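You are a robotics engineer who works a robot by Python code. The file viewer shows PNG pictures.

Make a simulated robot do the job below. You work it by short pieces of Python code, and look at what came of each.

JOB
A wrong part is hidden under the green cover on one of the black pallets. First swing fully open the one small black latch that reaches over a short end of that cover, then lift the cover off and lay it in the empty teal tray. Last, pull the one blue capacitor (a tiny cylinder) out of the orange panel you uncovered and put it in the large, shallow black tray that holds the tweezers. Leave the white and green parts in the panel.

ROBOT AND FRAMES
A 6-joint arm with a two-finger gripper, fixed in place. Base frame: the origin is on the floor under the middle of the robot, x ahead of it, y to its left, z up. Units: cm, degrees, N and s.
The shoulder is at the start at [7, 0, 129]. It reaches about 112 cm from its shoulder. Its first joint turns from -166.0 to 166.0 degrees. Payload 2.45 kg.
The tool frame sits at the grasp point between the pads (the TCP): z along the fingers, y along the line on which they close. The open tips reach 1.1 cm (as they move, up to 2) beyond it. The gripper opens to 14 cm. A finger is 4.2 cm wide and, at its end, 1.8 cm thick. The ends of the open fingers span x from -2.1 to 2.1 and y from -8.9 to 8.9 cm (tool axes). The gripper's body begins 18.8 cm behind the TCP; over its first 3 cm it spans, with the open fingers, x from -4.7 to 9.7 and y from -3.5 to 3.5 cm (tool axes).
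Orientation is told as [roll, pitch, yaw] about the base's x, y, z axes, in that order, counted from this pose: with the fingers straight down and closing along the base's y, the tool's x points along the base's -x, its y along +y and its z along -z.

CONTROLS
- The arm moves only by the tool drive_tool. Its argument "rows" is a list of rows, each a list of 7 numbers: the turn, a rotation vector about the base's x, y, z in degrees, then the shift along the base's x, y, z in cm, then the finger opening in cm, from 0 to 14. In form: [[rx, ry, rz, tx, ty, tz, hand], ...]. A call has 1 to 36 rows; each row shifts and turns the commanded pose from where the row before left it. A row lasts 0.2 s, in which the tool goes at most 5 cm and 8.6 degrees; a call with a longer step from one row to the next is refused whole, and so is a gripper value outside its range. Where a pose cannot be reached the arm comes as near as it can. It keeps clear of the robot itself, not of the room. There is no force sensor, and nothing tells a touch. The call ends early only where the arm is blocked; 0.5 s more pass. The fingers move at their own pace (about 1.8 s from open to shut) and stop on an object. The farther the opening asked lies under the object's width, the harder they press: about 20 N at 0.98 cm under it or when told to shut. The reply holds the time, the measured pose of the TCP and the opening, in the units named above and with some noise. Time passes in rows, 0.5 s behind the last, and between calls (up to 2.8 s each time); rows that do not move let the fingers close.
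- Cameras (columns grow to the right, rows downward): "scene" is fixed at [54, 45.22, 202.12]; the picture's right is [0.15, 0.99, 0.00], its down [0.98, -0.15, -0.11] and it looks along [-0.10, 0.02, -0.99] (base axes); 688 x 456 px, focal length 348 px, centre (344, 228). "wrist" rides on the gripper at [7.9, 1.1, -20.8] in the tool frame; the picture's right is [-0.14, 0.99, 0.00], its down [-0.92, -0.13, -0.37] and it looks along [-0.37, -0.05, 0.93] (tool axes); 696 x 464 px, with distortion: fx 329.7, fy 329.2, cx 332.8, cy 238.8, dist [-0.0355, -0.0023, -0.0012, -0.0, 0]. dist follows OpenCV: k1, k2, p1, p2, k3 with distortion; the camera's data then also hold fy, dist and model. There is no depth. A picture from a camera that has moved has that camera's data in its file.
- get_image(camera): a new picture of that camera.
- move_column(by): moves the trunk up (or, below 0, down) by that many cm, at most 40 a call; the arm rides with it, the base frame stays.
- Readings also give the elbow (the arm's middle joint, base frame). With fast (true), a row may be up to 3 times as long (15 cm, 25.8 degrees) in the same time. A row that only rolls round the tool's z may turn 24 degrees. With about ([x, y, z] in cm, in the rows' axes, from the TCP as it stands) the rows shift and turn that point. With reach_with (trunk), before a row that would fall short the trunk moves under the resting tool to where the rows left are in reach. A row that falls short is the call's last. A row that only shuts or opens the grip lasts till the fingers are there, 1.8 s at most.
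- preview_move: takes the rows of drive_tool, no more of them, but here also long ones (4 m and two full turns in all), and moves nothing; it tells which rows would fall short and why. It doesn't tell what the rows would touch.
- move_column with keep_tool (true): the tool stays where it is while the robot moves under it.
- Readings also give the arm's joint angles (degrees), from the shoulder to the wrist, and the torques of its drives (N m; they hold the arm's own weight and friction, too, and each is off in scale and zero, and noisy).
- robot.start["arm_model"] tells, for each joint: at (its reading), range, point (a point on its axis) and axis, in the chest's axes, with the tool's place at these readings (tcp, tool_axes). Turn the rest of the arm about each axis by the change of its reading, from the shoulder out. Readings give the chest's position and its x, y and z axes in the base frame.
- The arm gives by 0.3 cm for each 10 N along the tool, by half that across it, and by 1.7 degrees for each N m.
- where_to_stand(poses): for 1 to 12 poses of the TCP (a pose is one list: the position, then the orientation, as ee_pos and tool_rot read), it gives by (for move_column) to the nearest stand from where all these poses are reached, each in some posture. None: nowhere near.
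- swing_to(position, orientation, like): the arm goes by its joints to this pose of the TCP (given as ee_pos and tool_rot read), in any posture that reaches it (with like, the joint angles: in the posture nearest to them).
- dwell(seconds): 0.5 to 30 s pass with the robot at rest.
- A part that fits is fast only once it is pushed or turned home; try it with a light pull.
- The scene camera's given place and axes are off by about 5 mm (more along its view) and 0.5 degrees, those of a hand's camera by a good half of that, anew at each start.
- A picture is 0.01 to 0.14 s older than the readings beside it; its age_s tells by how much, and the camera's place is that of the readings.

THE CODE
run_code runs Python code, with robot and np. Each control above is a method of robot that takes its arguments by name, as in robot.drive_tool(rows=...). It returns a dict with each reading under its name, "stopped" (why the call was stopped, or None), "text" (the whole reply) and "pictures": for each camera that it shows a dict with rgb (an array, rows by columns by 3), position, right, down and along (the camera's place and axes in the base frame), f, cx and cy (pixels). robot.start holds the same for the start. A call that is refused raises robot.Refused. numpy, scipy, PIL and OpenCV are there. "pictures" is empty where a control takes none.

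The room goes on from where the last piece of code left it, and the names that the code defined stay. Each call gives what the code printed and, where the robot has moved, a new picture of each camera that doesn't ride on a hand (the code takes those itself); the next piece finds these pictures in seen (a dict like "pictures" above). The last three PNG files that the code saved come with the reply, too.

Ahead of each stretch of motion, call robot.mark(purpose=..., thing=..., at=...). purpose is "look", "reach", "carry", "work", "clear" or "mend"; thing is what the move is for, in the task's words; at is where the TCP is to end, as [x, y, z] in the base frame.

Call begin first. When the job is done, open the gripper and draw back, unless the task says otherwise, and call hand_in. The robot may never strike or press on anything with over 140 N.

Request:
begin()

```text
The code runs in /workdir/runs/start0.
time: 0.0
ee_pos: [30.58, 53.16, 105.95]
tool_rot: [-0.1, 0.0, 0.1]
grip_width: 14.0
joint angles: [-66.0, 34.8, 0.0, 97.5, 0.0, 47.6, 66.0]
joint torques: [-0.43, -27.86, -0.85, -9.17, -0.03, 0.16, 0.11]
elbow: [17.95, 24.7, 160.79]
trunk travel left (down, up): [-10.0, 13.0]
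chest position: [4.01, -0.11, 129.11]
chest axes: [[1.0, 0.0004, 0.0], [-0.0004, 1.0, 0.0], [0.0, 0.0, 1.0]]
at 0 s; pictures: scene
```

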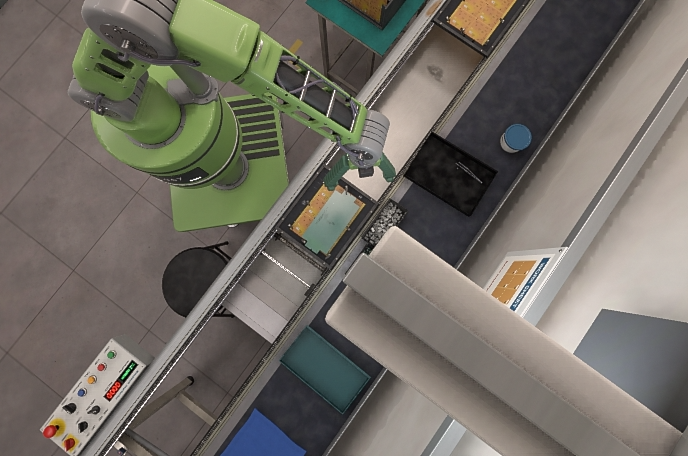

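```python
from PIL import Image
import cv2, json
print(robot.start.keys())
print(robot.start['text'])
print(robot.start['arm_model'])
s=robot.get_image(camera='scene'); w=robot.get_image(camera='wrist')
S=s['pictures']['scene']; W=w['pictures']['wrist']
print({k:v for k,v in S.items() if k!='rgb'}); print({k:v for k,v in W.items() if k!='rgb'})
def crop(p,x0,y0,x1,y1,k,name):
    im=Image.fromarray(p['rgb'][y0:y1,x0:x1]).resize(((x1-x0)*k,(y1-y0)*k),Image.BICUBIC); im.save(name)
crop(S,260,150,420,290,7,'a.png')
crop(W,0,0,696,464,2,'b.png')
crop(S,0,0,688,456,2,'c.png')
```

```text
dict_keys(['stopped', 'text', 'time', 'ee_pos', 'tool_rot', 'grip_width', 'joint angles', 'joint torques', 'elbow', 'trunk travel left (down, up)', 'chest position', 'chest axes', 'pictures', 'arm_model'])
time: 0.0
ee_pos: [30.58, 53.16, 105.95]
tool_rot: [-0.1, 0.0, 0.1]
grip_width: 14.0
joint angles: [-66.0, 34.8, 0.0, 97.5, 0.0, 47.6, 66.0]
joint torques: [-0.43, -27.86, -0.85, -9.17, -0.03, 0.16, 0.11]
elbow: [17.95, 24.7, 160.79]
trunk travel left (down, up): [-10.0, 13.0]
chest position: [4.01, -0.11, 129.11]
chest axes: [[1.0, 0.0004, 0.0], [-0.0004, 1.0, 0.0], [0.0, 0.0, 1.0]]
{'at': [-66.03, 34.83, 0.0, 97.51, 0.0, 47.65, 66.0], 'range': [[-164.0, 164.0], [-84.0, 118.0], [0.0, 0.0], [2.0, 147.0], [-164.0, 164.0], [-115.0, 115.0], [-172.0, 172.0]], 'point': [[3.0, 0.0, -17.5], [3.0, 0.0, 0.0], [5.9, 6.51, 10.24], [13.99, 24.71, 31.86], [18.78, 35.48, 26.54], [26.62, 53.11, 8.95], [26.62, 53.11, 1.95]], 'axis': [[0.0, 0.0, -1.0], [-0.9137, 0.4063, 0.0], [0.0, 0.0, 0.0], [-0.9137, 0.4063, 0.0], [0.3003, 0.6754, -0.6736], [-0.9137, 0.4063, 0.0], [0.0001, 0.0001, -1.0]], 'slides': [False, False, False, False, False, False, False], 'tcp': [26.62, 53.12, -23.05], 'tool_axes': [[-1.0, -0.0006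, -0.0001], [-0.0006, 1.0, 0.0001], [0.0001, 0.0001, -1.0]]}
{'position': array([ 54.  ,  45.22, 202.12]), 'right': array([0.1464, 0.9892, 0.    ]), 'down': array([ 0.9836, -0.1456, -0.1062]), 'along': array([-0.105 ,  0.0155, -0.9943]), 'f': 348.5, 'cx': 344.0, 'cy': 228.0, 'age_s': 0.069}
{'position': array([ 22.77,  54.15, 126.71]), 'right': array([0.1358, 0.9907, 0.001 ]), 'down': array([ 0.9205, -0.1266,  0.3697]), 'along': array([ 0.3664, -0.0493, -0.9292]), 'f': 329.7, 'cx': 332.8, 'cy': 238.8, 'fy': 329.2, 'dist': array([-0.0355, -0.0023, -0.0012, -0.    ,  0.    ]), 'model': 'radial', 'age_s': 0.044}
at 0 s; pictures: a.png, b.png, c.png
```

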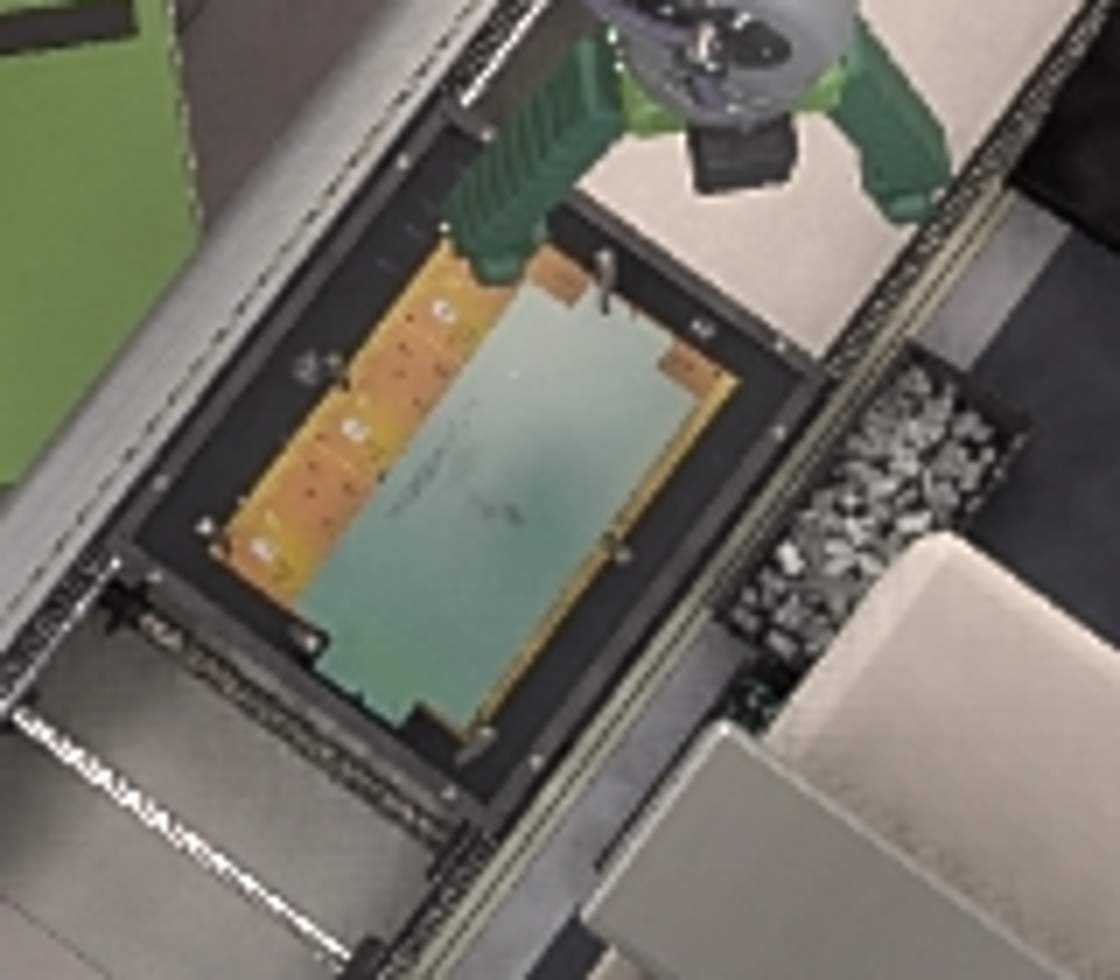

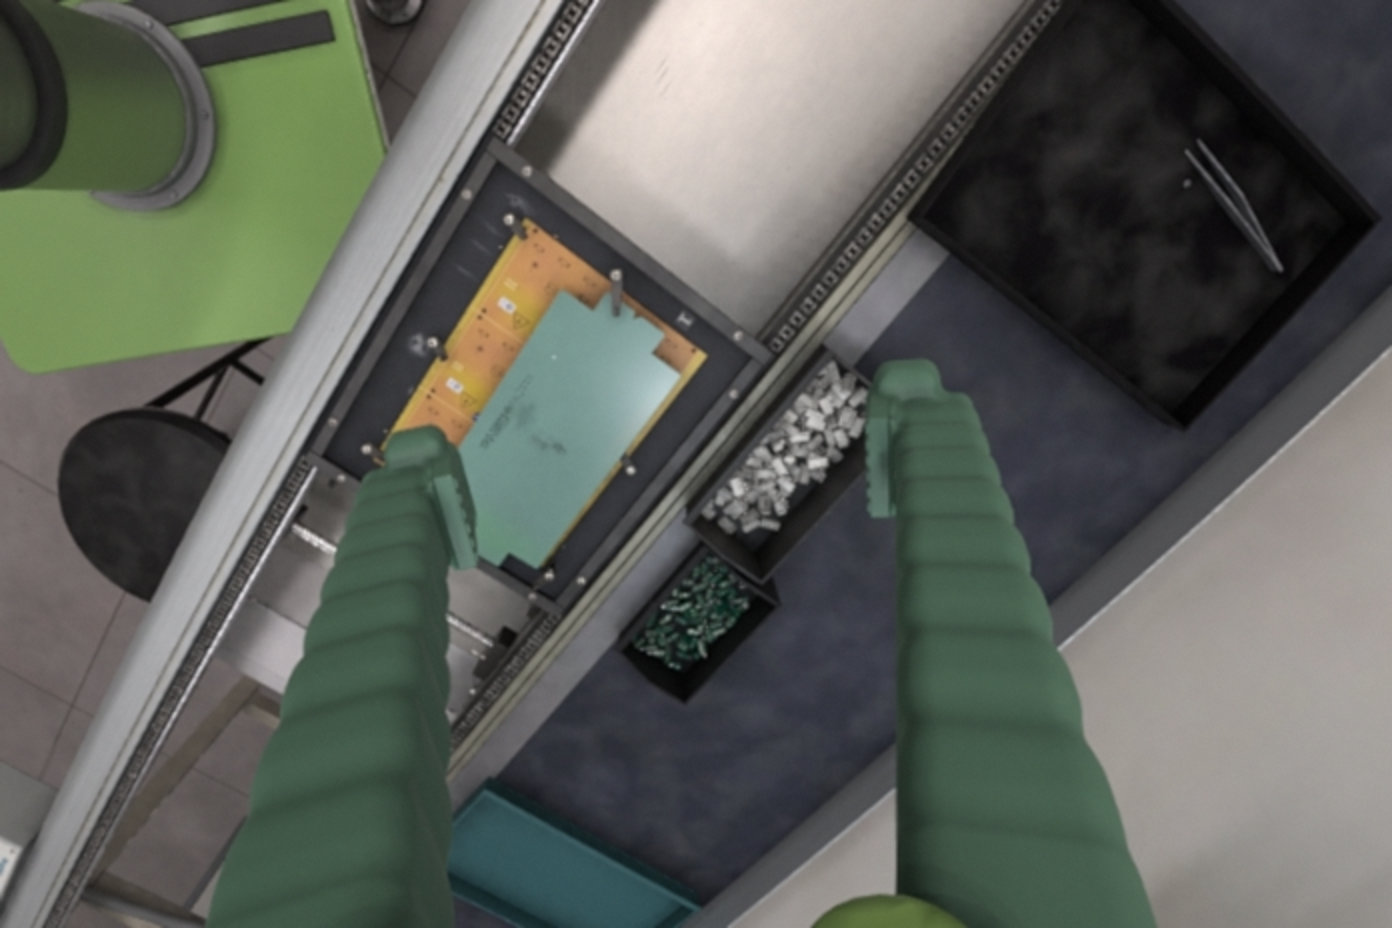

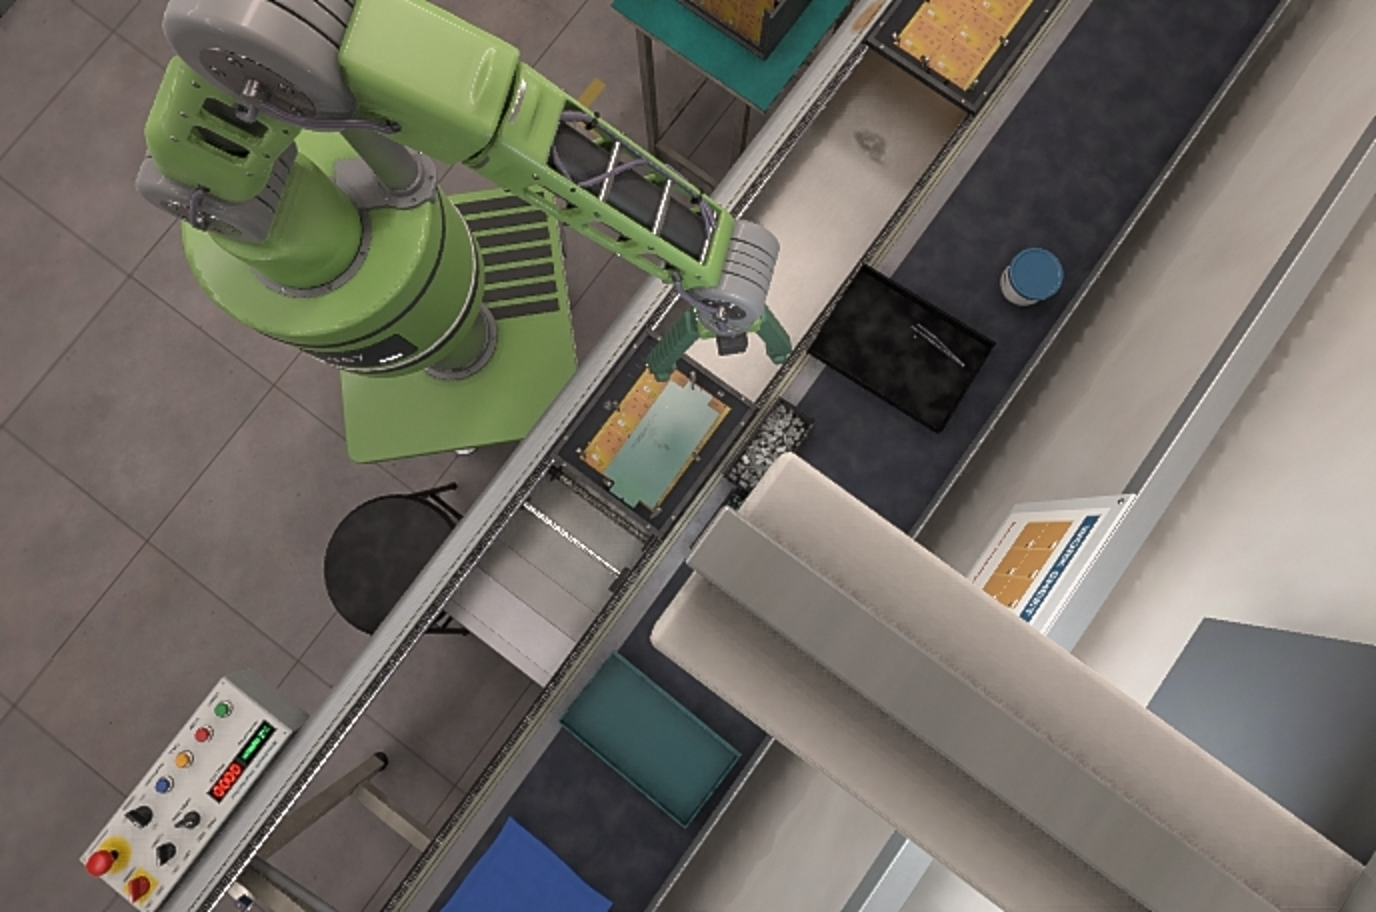

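```python
from scipy.spatial.transform import Rotation as R
np.set_printoptions(precision=2,suppress=True,linewidth=150)
def grab(cam,n=6):
    ps=[robot.get_image(camera=cam)['pictures'][cam] for i in range(n)]
    p=dict(ps[-1]); p['rgb']=np.clip(np.mean([q['rgb'].astype(float) for q in ps],0)+.5,0,255).astype(np.uint8)
    for k in ['position','right','down','along']: p[k]=np.mean([q[k] for q in ps],0)
    return p
def KD(p):
    K=np.array([[p['f'],0,p['cx']],[0,p.get('fy',p['f']),p['cy']],[0,0,1.]]); return K,np.array(p.get('dist',np.zeros(5)),float)
def ray(p,u,v):
    K,D=KD(p); x,y=cv2.undistortPoints(np.array([[[u,v]]],float),K,D)[0,0]
    d=p['right']*x+p['down']*y+p['along']; return np.array(p['position']),d/np.linalg.norm(d)
def onz(p,u,v,z):
    o,d=ray(p,u,v); return o+d*(z-o[2])/d[2]
def proj(p,X):
    X=np.atleast_2d(np.array(X,float))-p['position']; C=np.stack([X@p['right'],X@p['down'],X@p['along']],1)
    K,D=KD(p); return cv2.projectPoints(C,np.zeros(3),np.zeros(3),K,D)[0][:,0]
def tri(*obs):
    A=np.zeros((3,3));b=np.zeros(3);rs=[]
    for p,u,v in obs:
        o,d=ray(p,u,v);M=np.eye(3)-np.outer(d,d);A+=M;b+=M@o;rs.append((o,M))
    X=np.linalg.solve(A,b);return X,[round(float(np.linalg.norm(M@(X-o))),2) for o,M in rs]
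from PIL import ImageDraw
def crop(p,x0,y0,x1,y1,k,name,gam=1.0,pts=None,step=10):
    a=(255*(p['rgb'][y0:y1,x0:x1]/255.)**gam).astype(np.uint8)
    im=Image.fromarray(a).resize(((x1-x0)*k,(y1-y0)*k),Image.BICUBIC); d=ImageDraw.Draw(im)
    for x in range((x0//step+1)*step,x1,step):
        X=(x-x0+.5)*k; d.line([X,0,X,8],fill='yellow'); d.text((X+2,8),str(x),fill='yellow')
    for y in range((y0//step+1)*step,y1,step):
        Y=(y-y0+.5)*k; d.line([0,Y,8,Y],fill='yellow'); d.text((10,Y-4),str(y),fill='yellow')
    if pts is not None:
        for u,v in pts:
            X=(u-x0+.5)*k;Y=(v-y0+.5)*k; d.ellipse([X-3,Y-3,X+3,Y+3],outline='red')
    im.save(name)
S0=grab('scene',10);W0=grab('wrist',10)
crop(S0,270,160,390,275,9,'a.png',.8)
crop(W0,150,60,400,320,4,'b.png',.8)
crop(W0,270,115,370,200,11,'c.png',.8)
```

```text
at 0 s; pictures: a.png, b.png, c.png
```

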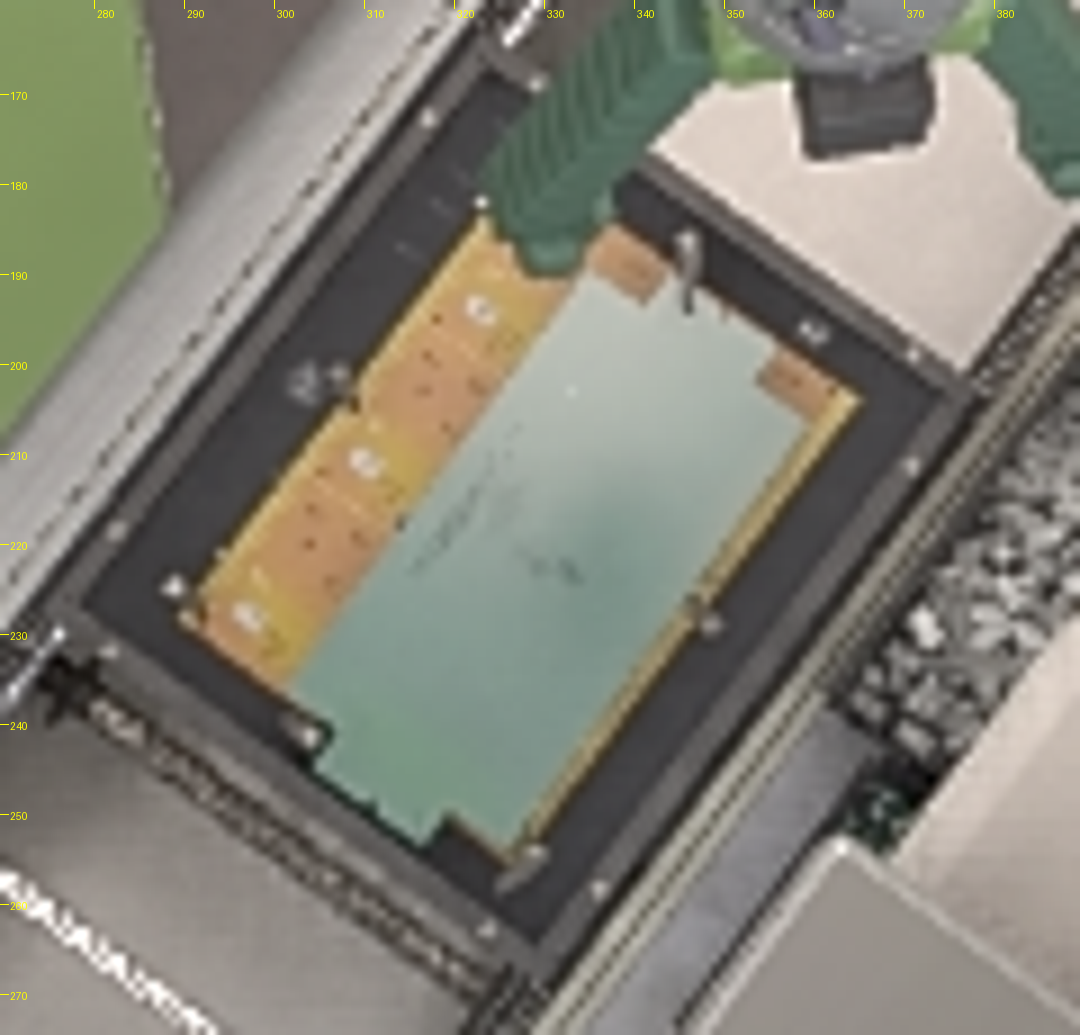

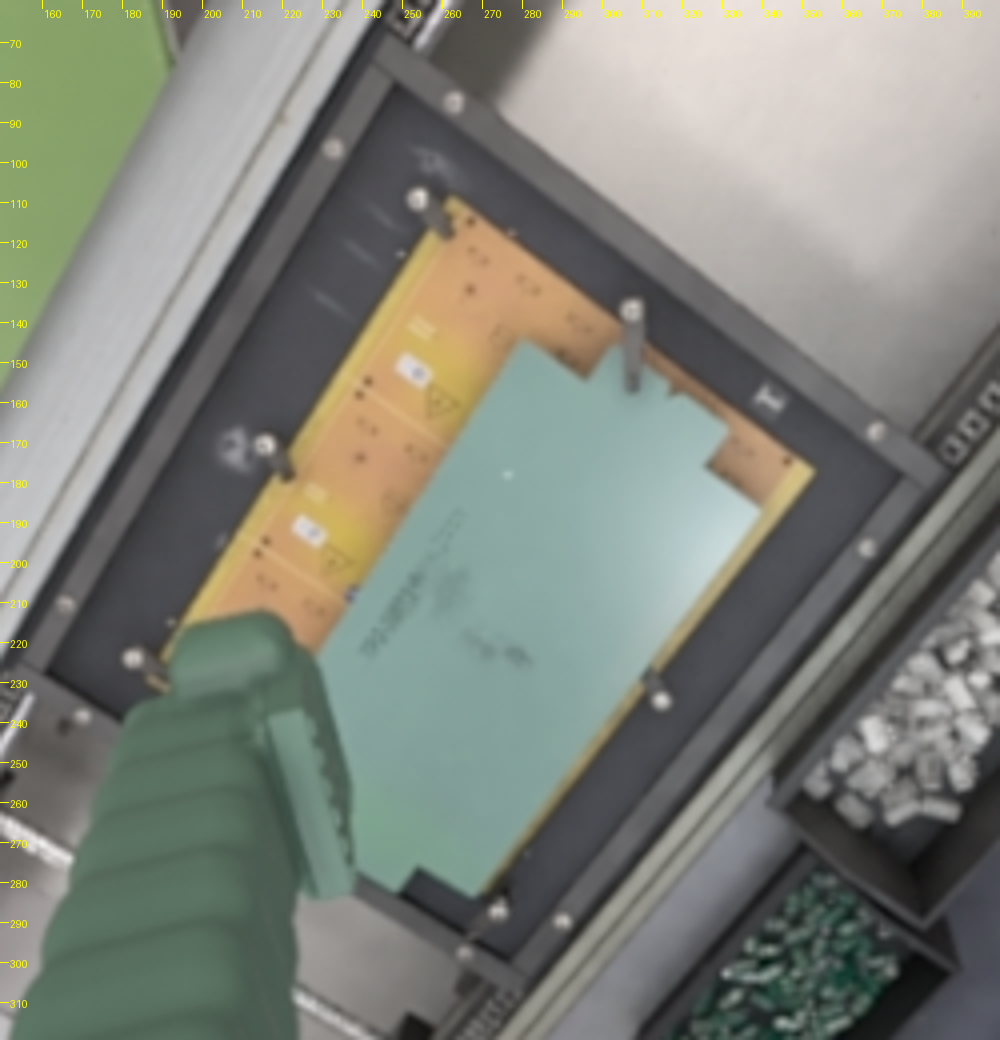

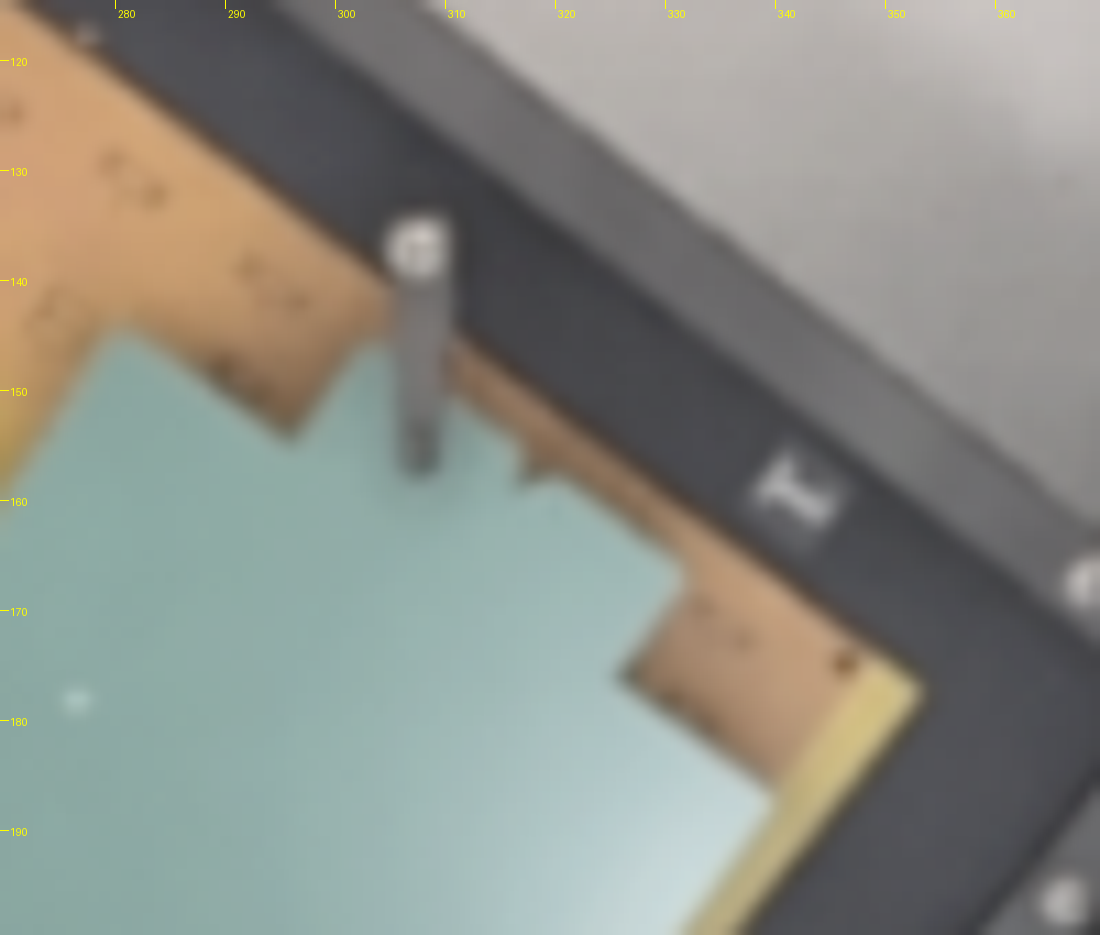

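```python
sa=lambda X,Y:(S0,270+X/9-.5,160+Y/9-.5)
wb=lambda X,Y:(W0,150+X/4-.5,60+Y/4-.5)
pairs={'pivot':((687,241),(632,310)),'ltip':((689,310),(633,390)),'scrA':((535,84),(454,102)),'scrB':((428,118),(333,148)),'scrC':((913,354),(877,431)),'scrD':((911,464),(867,548)),
'scrE':((599,887),(562,921)),'scrF':((487,929),(465,952)),'scrG':((118,529),(66,604)),'scrH':((108,651),(83,716)),'l1':((482,202),(418,199)),'l2':((340,374),(265,444)),'l3':((174,586),(133,658)),'l4':((711,624),(661,700)),'l5':((535,852),(498,910)),
'dot':((572,391),(508,475)),'cv1':((649,303),(586,380)),'cv2':((755,378),(705,466)),'cv3':((810,421),(761,510)),'cv4':((777,345),(729,428)),'cv5':((445,814),(416,867)),'cv6':((426,848),(399,893)),'cv7':((503,855),(474,899)),'pan':((863,400),(816,470)),'smudge':((570,571),(517,656)),'lab1':((480,309),(413,371)),'lab2':((365,461),(309,530))}
P0={}
for k,(a,b) in pairs.items():
    X,e=tri(sa(*a),wb(*b));P0[k]=X;print(k,X,e)
crop(S0,390,120,510,230,9,'a.png',.6)
crop(W0,440,0,696,230,4,'b.png',.6)
crop(S0,265,315,385,425,9,'c.png',.8)
```

```text
pivot [26.02 50.09 78.29] [0.06, 0.06]
ltip [28.79 49.71 78.24] [0.02, 0.02]
scrA [18.36 44.97 76.83] [0.11, 0.11]
scrB [19.18 40.46 76.89] [0.14, 0.14]
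scrC [31.67 58.42 77.08] [0.02, 0.02]
scrD [36.09 57.63 77.04] [0.04, 0.04]
scrE [51.06 42.77 76.52] [0.0, 0.0]
scrF [52.07 38.15 76.44] [0.05, 0.05]
scrG [34.04 25.7  76.59] [0.1, 0.1]
scrH [38.87 24.65 76.28] [0.13, 0.13]
l1 [21.23 41.84 70.61] [0.09, 0.09]
l2 [29.02 35.38 76.63] [0.03, 0.03]
l3 [36.65 27.63 76.47] [0.11, 0.11]
l4 [41.3  48.72 76.83] [0.02, 0.02]
l5 [49.36 40.5  77.95] [0.01, 0.01]
dot [31.28 44.57 77.82] [0.0, 0.0]
cv1 [28.24 48.13 78.15] [0.03, 0.03]
cv2 [31.89 51.9  78.15] [0.01, 0.01]
cv3 [33.88 53.79 77.86] [0.06, 0.06]
cv4 [30.66 52.98 77.99] [0.02, 0.02]
cv5 [47.32 37.16 77.03] [0.04, 0.04]
cv6 [48.52 36.17 76.95] [0.01, 0.01]
cv7 [49.27 39.22 76.85] [0.06, 0.06]
pan [33.04 56.13 76.01] [0.11, 0.11]
smudge [38.44 43.45 77.5 ] [0.01, 0.01]
lab1 [27.16 41.42 76.26] [0.1, 0.1]
lab2 [32.61 35.9  75.88] [0.09, 0.09]
at 0 s; pictures: a.png, b.png, c.png
```

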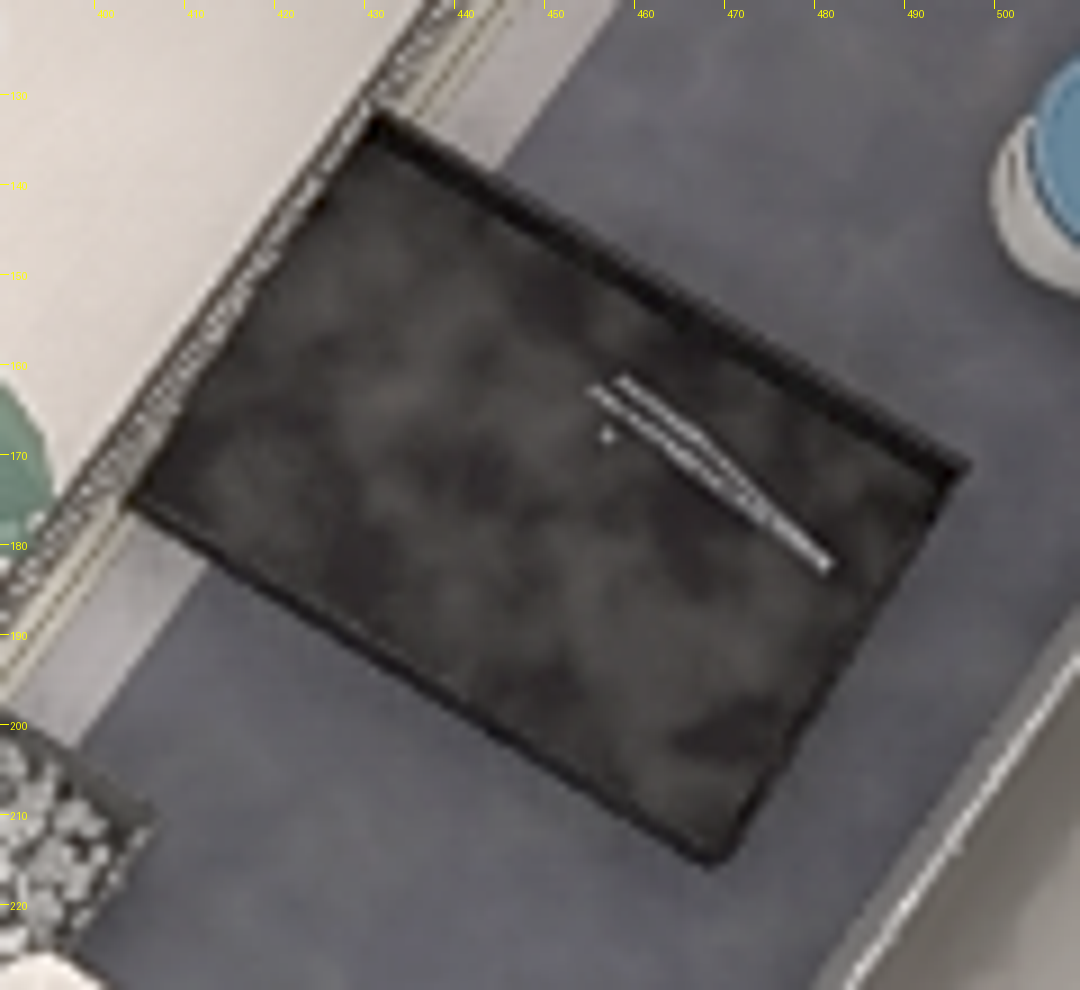

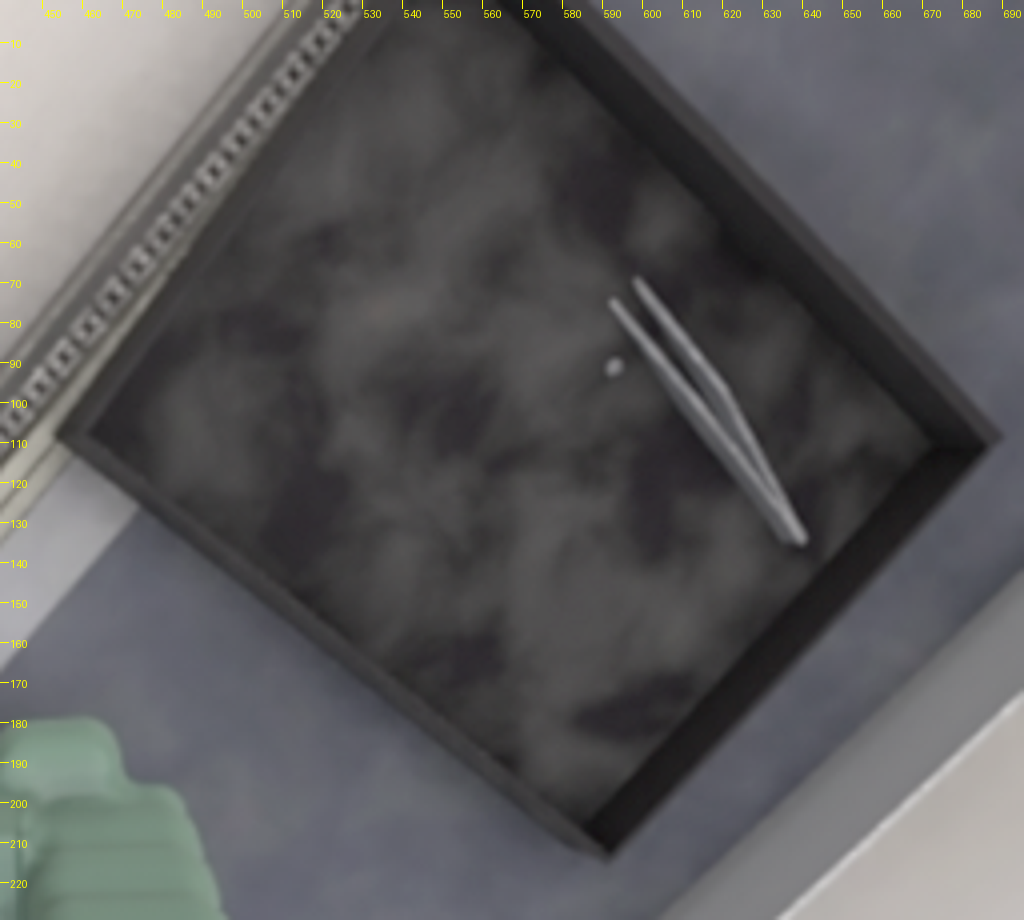

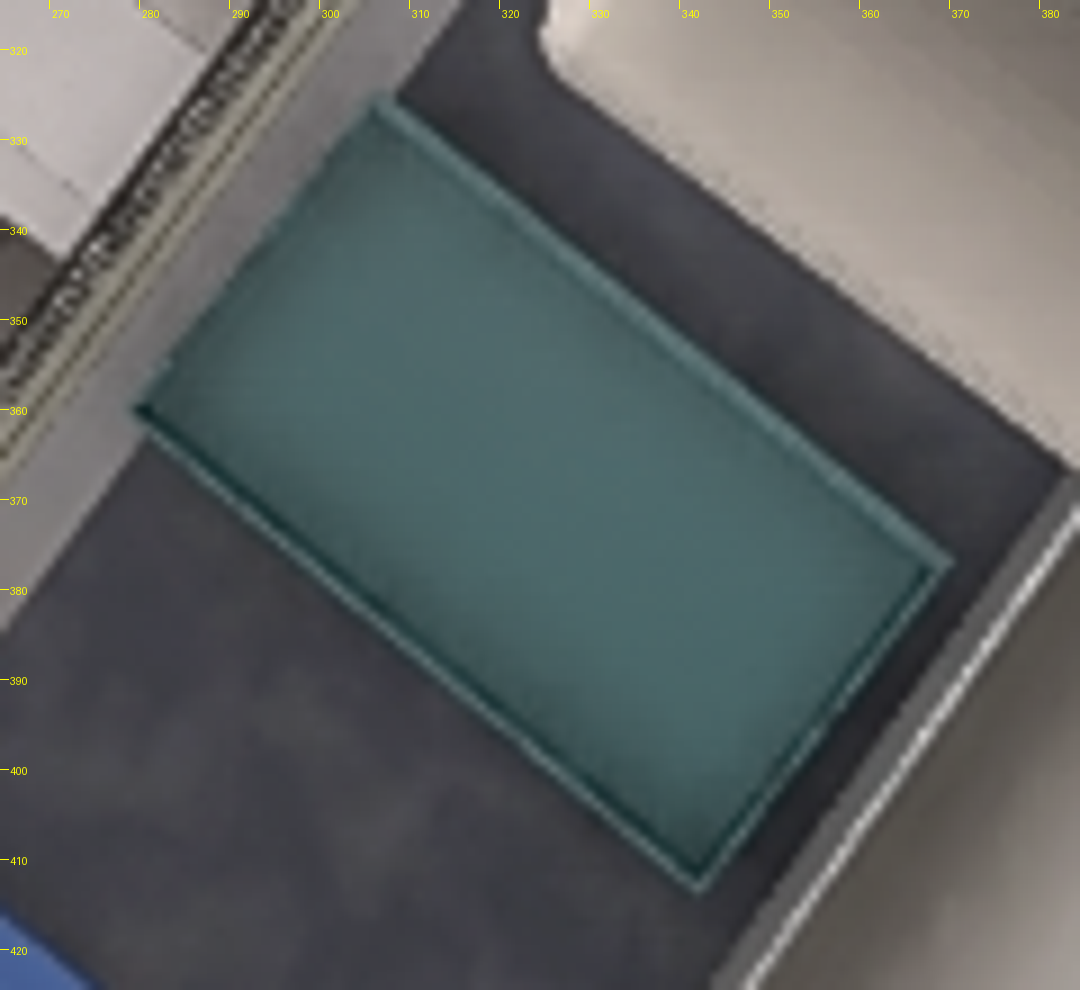

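```python
sa2=lambda X,Y:(S0,390+X/9-.5,120+Y/9-.5)
wb2=lambda X,Y:(W0,440+X/4-.5,Y/4-.5)
for k,(a,b) in {'bt1':((120,502),(52,436)),'bt2':((714,870),(610,862)),'bt3':((973,464),(1004,436)),'btdot':((607,435),(614,367)),'tw':((830,568),(803,541))}.items():
    X,e=tri(sa2(*a),wb2(*b));P0[k]=X;print(k,X,e)
crop(W0,200,370,380,464,6,'a.png',.7)
X,e=tri((S0,307,324.7),(W0,246,389));print('teal1',X,e)
X,e=tri((S0,370.3,377),(W0,351,454));print('teal2',X,e)
for z in (77,79):
  print([onz(S0,u,v,z) for u,v in [(307,324.7),(370.3,377),(342,414),(278.8,360)]])
print([onz(W0,*wb(*p)[1:],77.8) for p in [(522,339),(586,380),(615,343),(729,428),(705,466),(761,510),(474,899),(416,867),(399,893)]])
print([onz(S0,*sa(*p)[1:],77.8) for p in [(583,272),(649,303),(777,345),(755,378),(810,421),(503,855),(445,814),(426,848),(313,766),(333,728),(283,692)]])
for z in (120,140,160,175):
  print(z,[onz(S0,u,v,z) for u,v in [(394,227),(326,318),(362,253),(344,280)]])
```

```text
bt1 [24.9  71.07 77.4 ] [0.24, 0.24]
bt2 [43.24 91.92 78.95] [0.12, 0.12]
bt3 [ 28.74 105.18  78.59] [0.21, 0.21]
btdot [24.97 91.47 76.73] [0.22, 0.22]
tw [31.87 99.19 77.36] [0.22, 0.22]
teal1 [72.76 29.4  76.45] [0.14, 0.14]
teal2 [92.94 48.58 78.17] [0.03, 0.03]
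[array([72.62, 29.34, 77.  ]), array([93.3 , 48.58, 77.  ]), array([103.9 ,  37.14,  77.  ]), array([83.05, 18.04, 77.  ])]
[array([72.33, 29.6 , 79.  ]), array([92.67, 48.52, 79.  ]), array([103.1 ,  37.27,  79.  ]), array([82.58, 18.48, 79.  ])]
[array([26.52, 46.03, 77.8 ]), array([28.27, 48.05, 77.8 ]), array([27.12, 49.32, 77.8 ]), array([30.69, 52.96, 77.8 ]), array([31.96, 51.88, 77.8 ]), array([33.88, 53.73, 77.8 ]), array([48.78, 39.56, 77.8 ]), array([46.96, 37.46, 77.8 ]), array([48.08, 36.47, 77.8 ])]
[array([26.53, 45.71, 77.8 ]), array([28.18, 48.16, 77.8 ]), array([30.63, 53.01, 77.8 ]), array([31.83, 51.93, 77.8 ]), array([33.89, 53.85, 77.8 ]), array([49.28, 39.22, 77.8 ]), array([47.34, 37.17, 77.8 ]), array([48.56, 36.24, 77.8 ]), array([44.69, 32.26, 77.8 ]), array([43.31, 33.25, 77.8 ]), array([41.6 , 31.47, 77.8 ])]
120 [array([ 46.83,  58.26, 120.  ]), array([ 65.37,  39.34, 120.  ]), array([ 51.8 ,  49.82, 120.  ]), array([ 57.4 ,  44.71, 120.  ])]
140 [array([ 48.57,  55.08, 140.  ]), array([ 62.6 ,  40.77, 140.  ]), array([ 52.33,  48.7 , 140.  ]), array([ 56.57,  44.84, 140.  ])]
160 [array([ 50.32,  51.91, 160.  ]), array([ 59.83,  42.2 , 160.  ]), array([ 52.87,  47.58, 160.  ]), array([ 55.74,  44.96, 160.  ])]
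175 [array([ 51.63,  49.53, 175.  ]), array([ 57.75,  43.28, 175.  ]), array([ 53.27,  46.74, 175.  ]), array([ 55.12,  45.05, 175.  ])]
at 0 s; pictures: a.png
```

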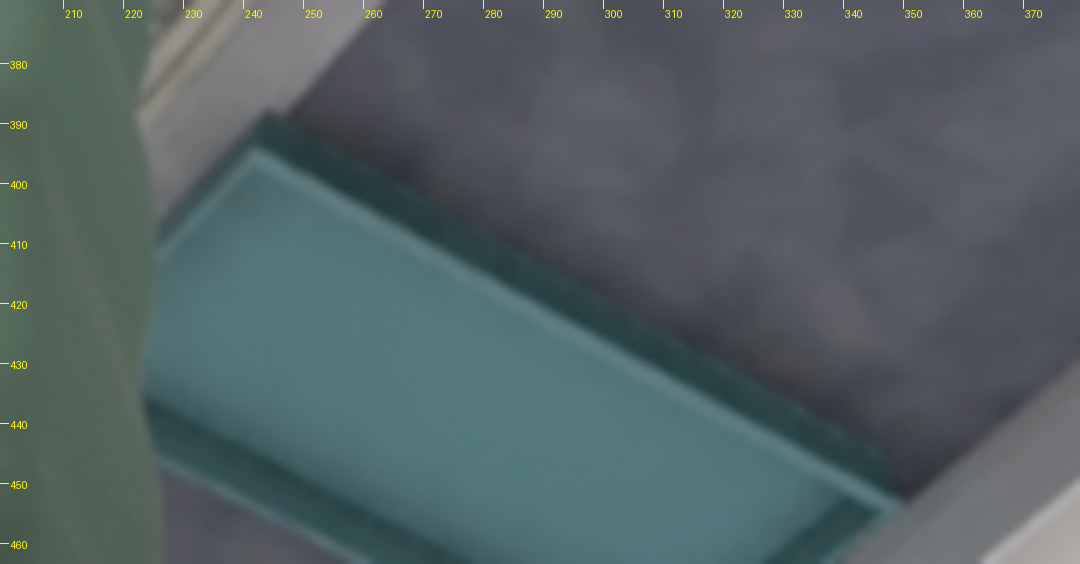

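```python
cmd={'p':np.array([30.58,53.16,105.95]),'R':R.identity(),'h':14.0}
def Rz(a): return R.from_euler('z',a,degrees=True)
def plan(wps,vmax=3.5,wmax=7.0,minrows=2):
    # wps: list of (pos, Rotation, hand); smooth ease in/out along the whole polyline
    ps=[cmd['p']]+[np.array(w[0],float) for w in wps]; Rs=[cmd['R']]+[w[1] for w in wps]; hs=[cmd['h']]+[w[2] for w in wps]
    L=[max(np.linalg.norm(ps[i+1]-ps[i])/vmax,np.degrees((Rs[i+1]*Rs[i].inv()).magnitude())/wmax,1e-6) for i in range(len(wps))]
    T=np.r_[0,np.cumsum(L)]; n=max(minrows,int(np.ceil(T[-1]+1.3)))
    wts=np.ones(n)
    if n>=4: wts[0]=.5; wts[-1]=.35; wts[-2]=.8
    s=np.cumsum(wts)/wts.sum()*T[-1]
    rows=[];p0=ps[0];R0=Rs[0]
    for t in s:
        i=min(np.searchsorted(T,t-1e-9)-1,len(L)-1); i=max(i,0); a=min((t-T[i])/L[i],1)
        p=ps[i]+a*(ps[i+1]-ps[i]); Rr=R.from_rotvec(a*(Rs[i+1]*Rs[i].inv()).as_rotvec())*Rs[i]
        rows.append([*np.degrees((Rr*R0.inv()).as_rotvec()),*(p-p0),hs[i+1]]); p0=p;R0=Rr
    return [[float(x) for x in r] for r in rows],(p0,R0,hs[-1])
def show(r):
    print('t',r['time'],'pos',r['ee_pos'],'rot',r['tool_rot'],'grip',r['grip_width'],'stop',r['stopped']); print('  cmd',cmd['p'],cmd['R'].as_euler('xyz',degrees=True),'q',r['joint angles'],'tau',r['joint torques'])
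def go(wps,extra=0,**k):
    global last
    rows,(p,Rr,h)=plan(wps,**k); rows+= [[0,0,0,0,0,0,h]]*extra
    last=robot.drive_tool(rows=rows); cmd.update(p=p,R=Rr,h=h); show(last); return last
robot.mark(purpose='reach',thing='small black latch',at=[29.5,48.5,89])
go([([29.5,48.5,89],Rz(-30),4.0)])
W1=grab('wrist',10);S1=grab('scene',6)
crop(W1,0,0,696,464,2,'a.png',.8,step=50)
u,v=proj(W1,P0['pivot'])[0].astype(int);print(u,v)
crop(W1,u-50,v-35,u+60,v+60,10,'b.png',.7)
```

```text
t 1.8 pos [29.44, 48.54, 88.93] rot [-0.1, 0.0, -29.9] grip 3.96 stop None
  cmd [29.5 48.5 89. ] [  0.   0. -30.] q [-65.1, 47.7, 0.0, 106.9, 0.0, 25.5, 95.0] tau [-0.39, -29.7, -0.77, -6.26, -0.07, 0.12, 0.17]
322 157
at 2 s; pictures: scene, a.png, b.png
```

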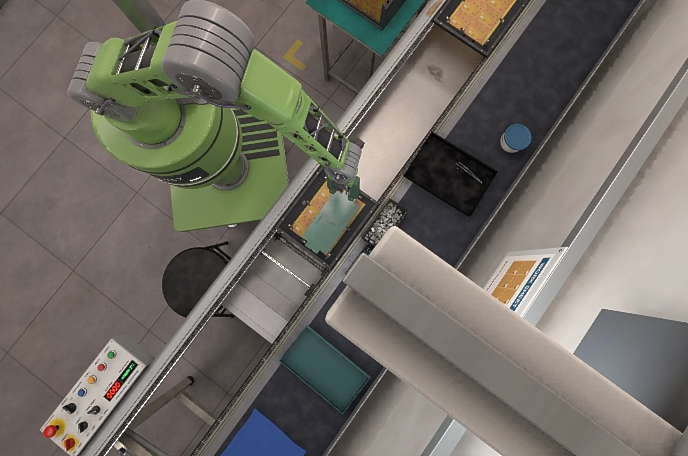

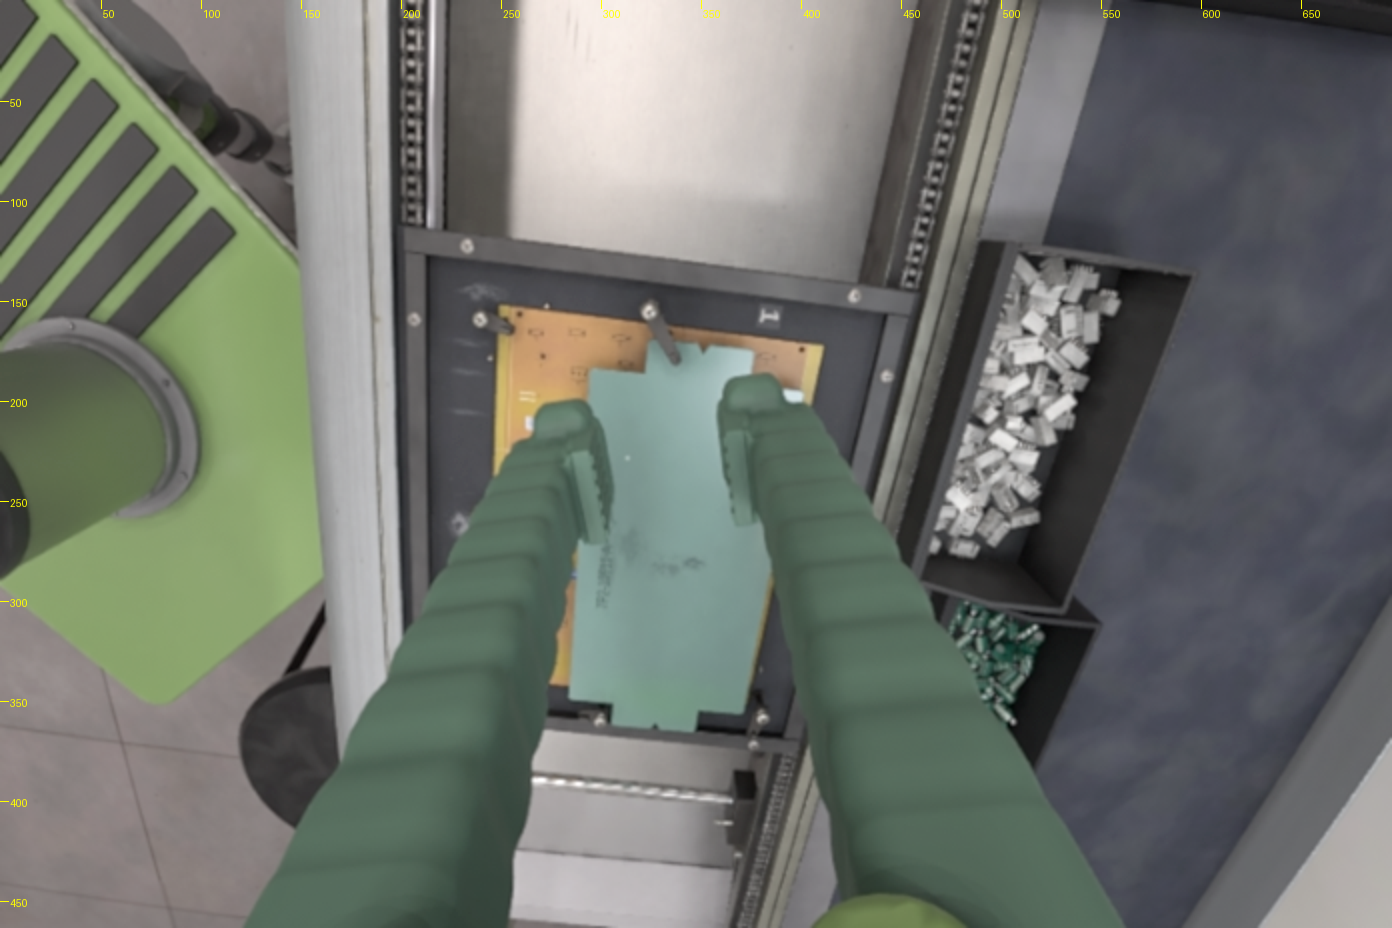

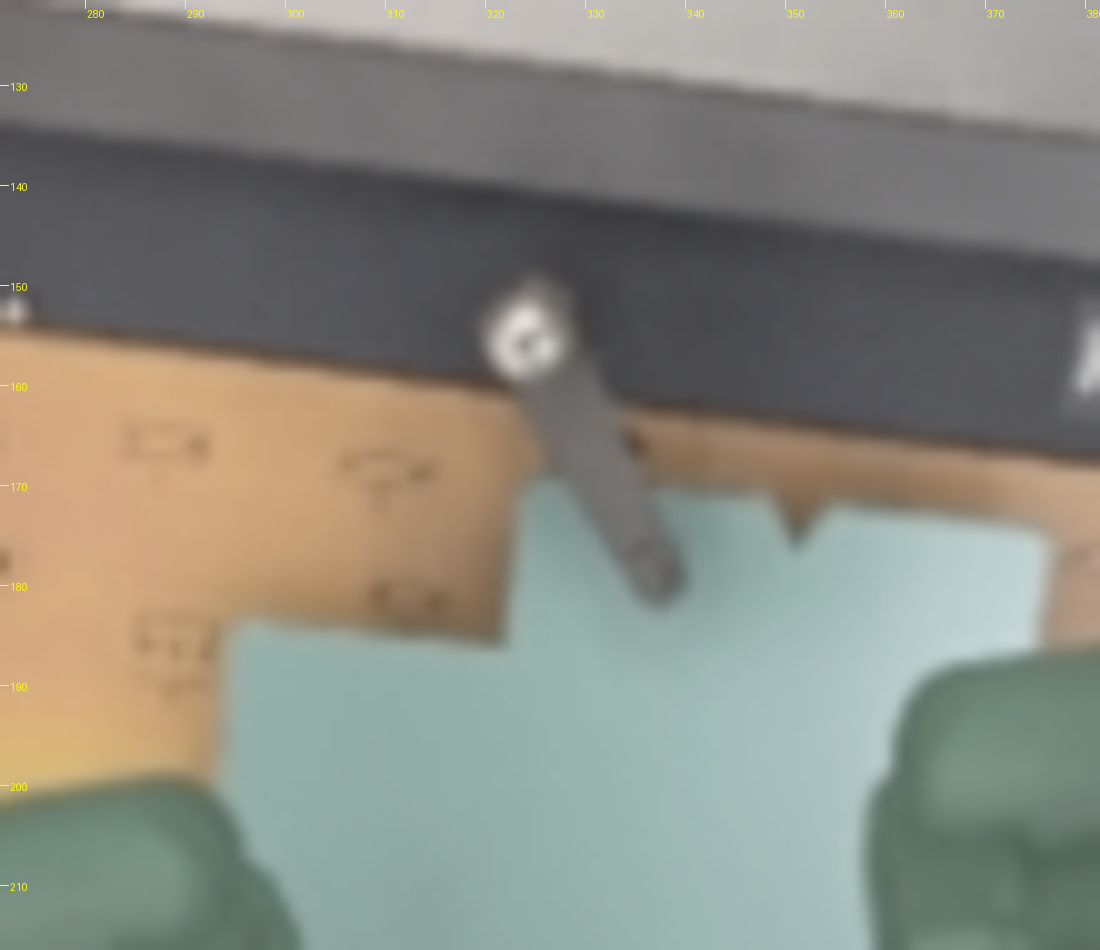

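```python
W1=grab('wrist',20)
crop(W1,270,325,405,390,8,'a.png',.6)
crop(W1,195,110,330,225,8,'b.png',.7)
crop(W1,250,170,450,290,6,'c.png',.7)
```

```text
at 2 s; pictures: a.png, b.png, c.png
```

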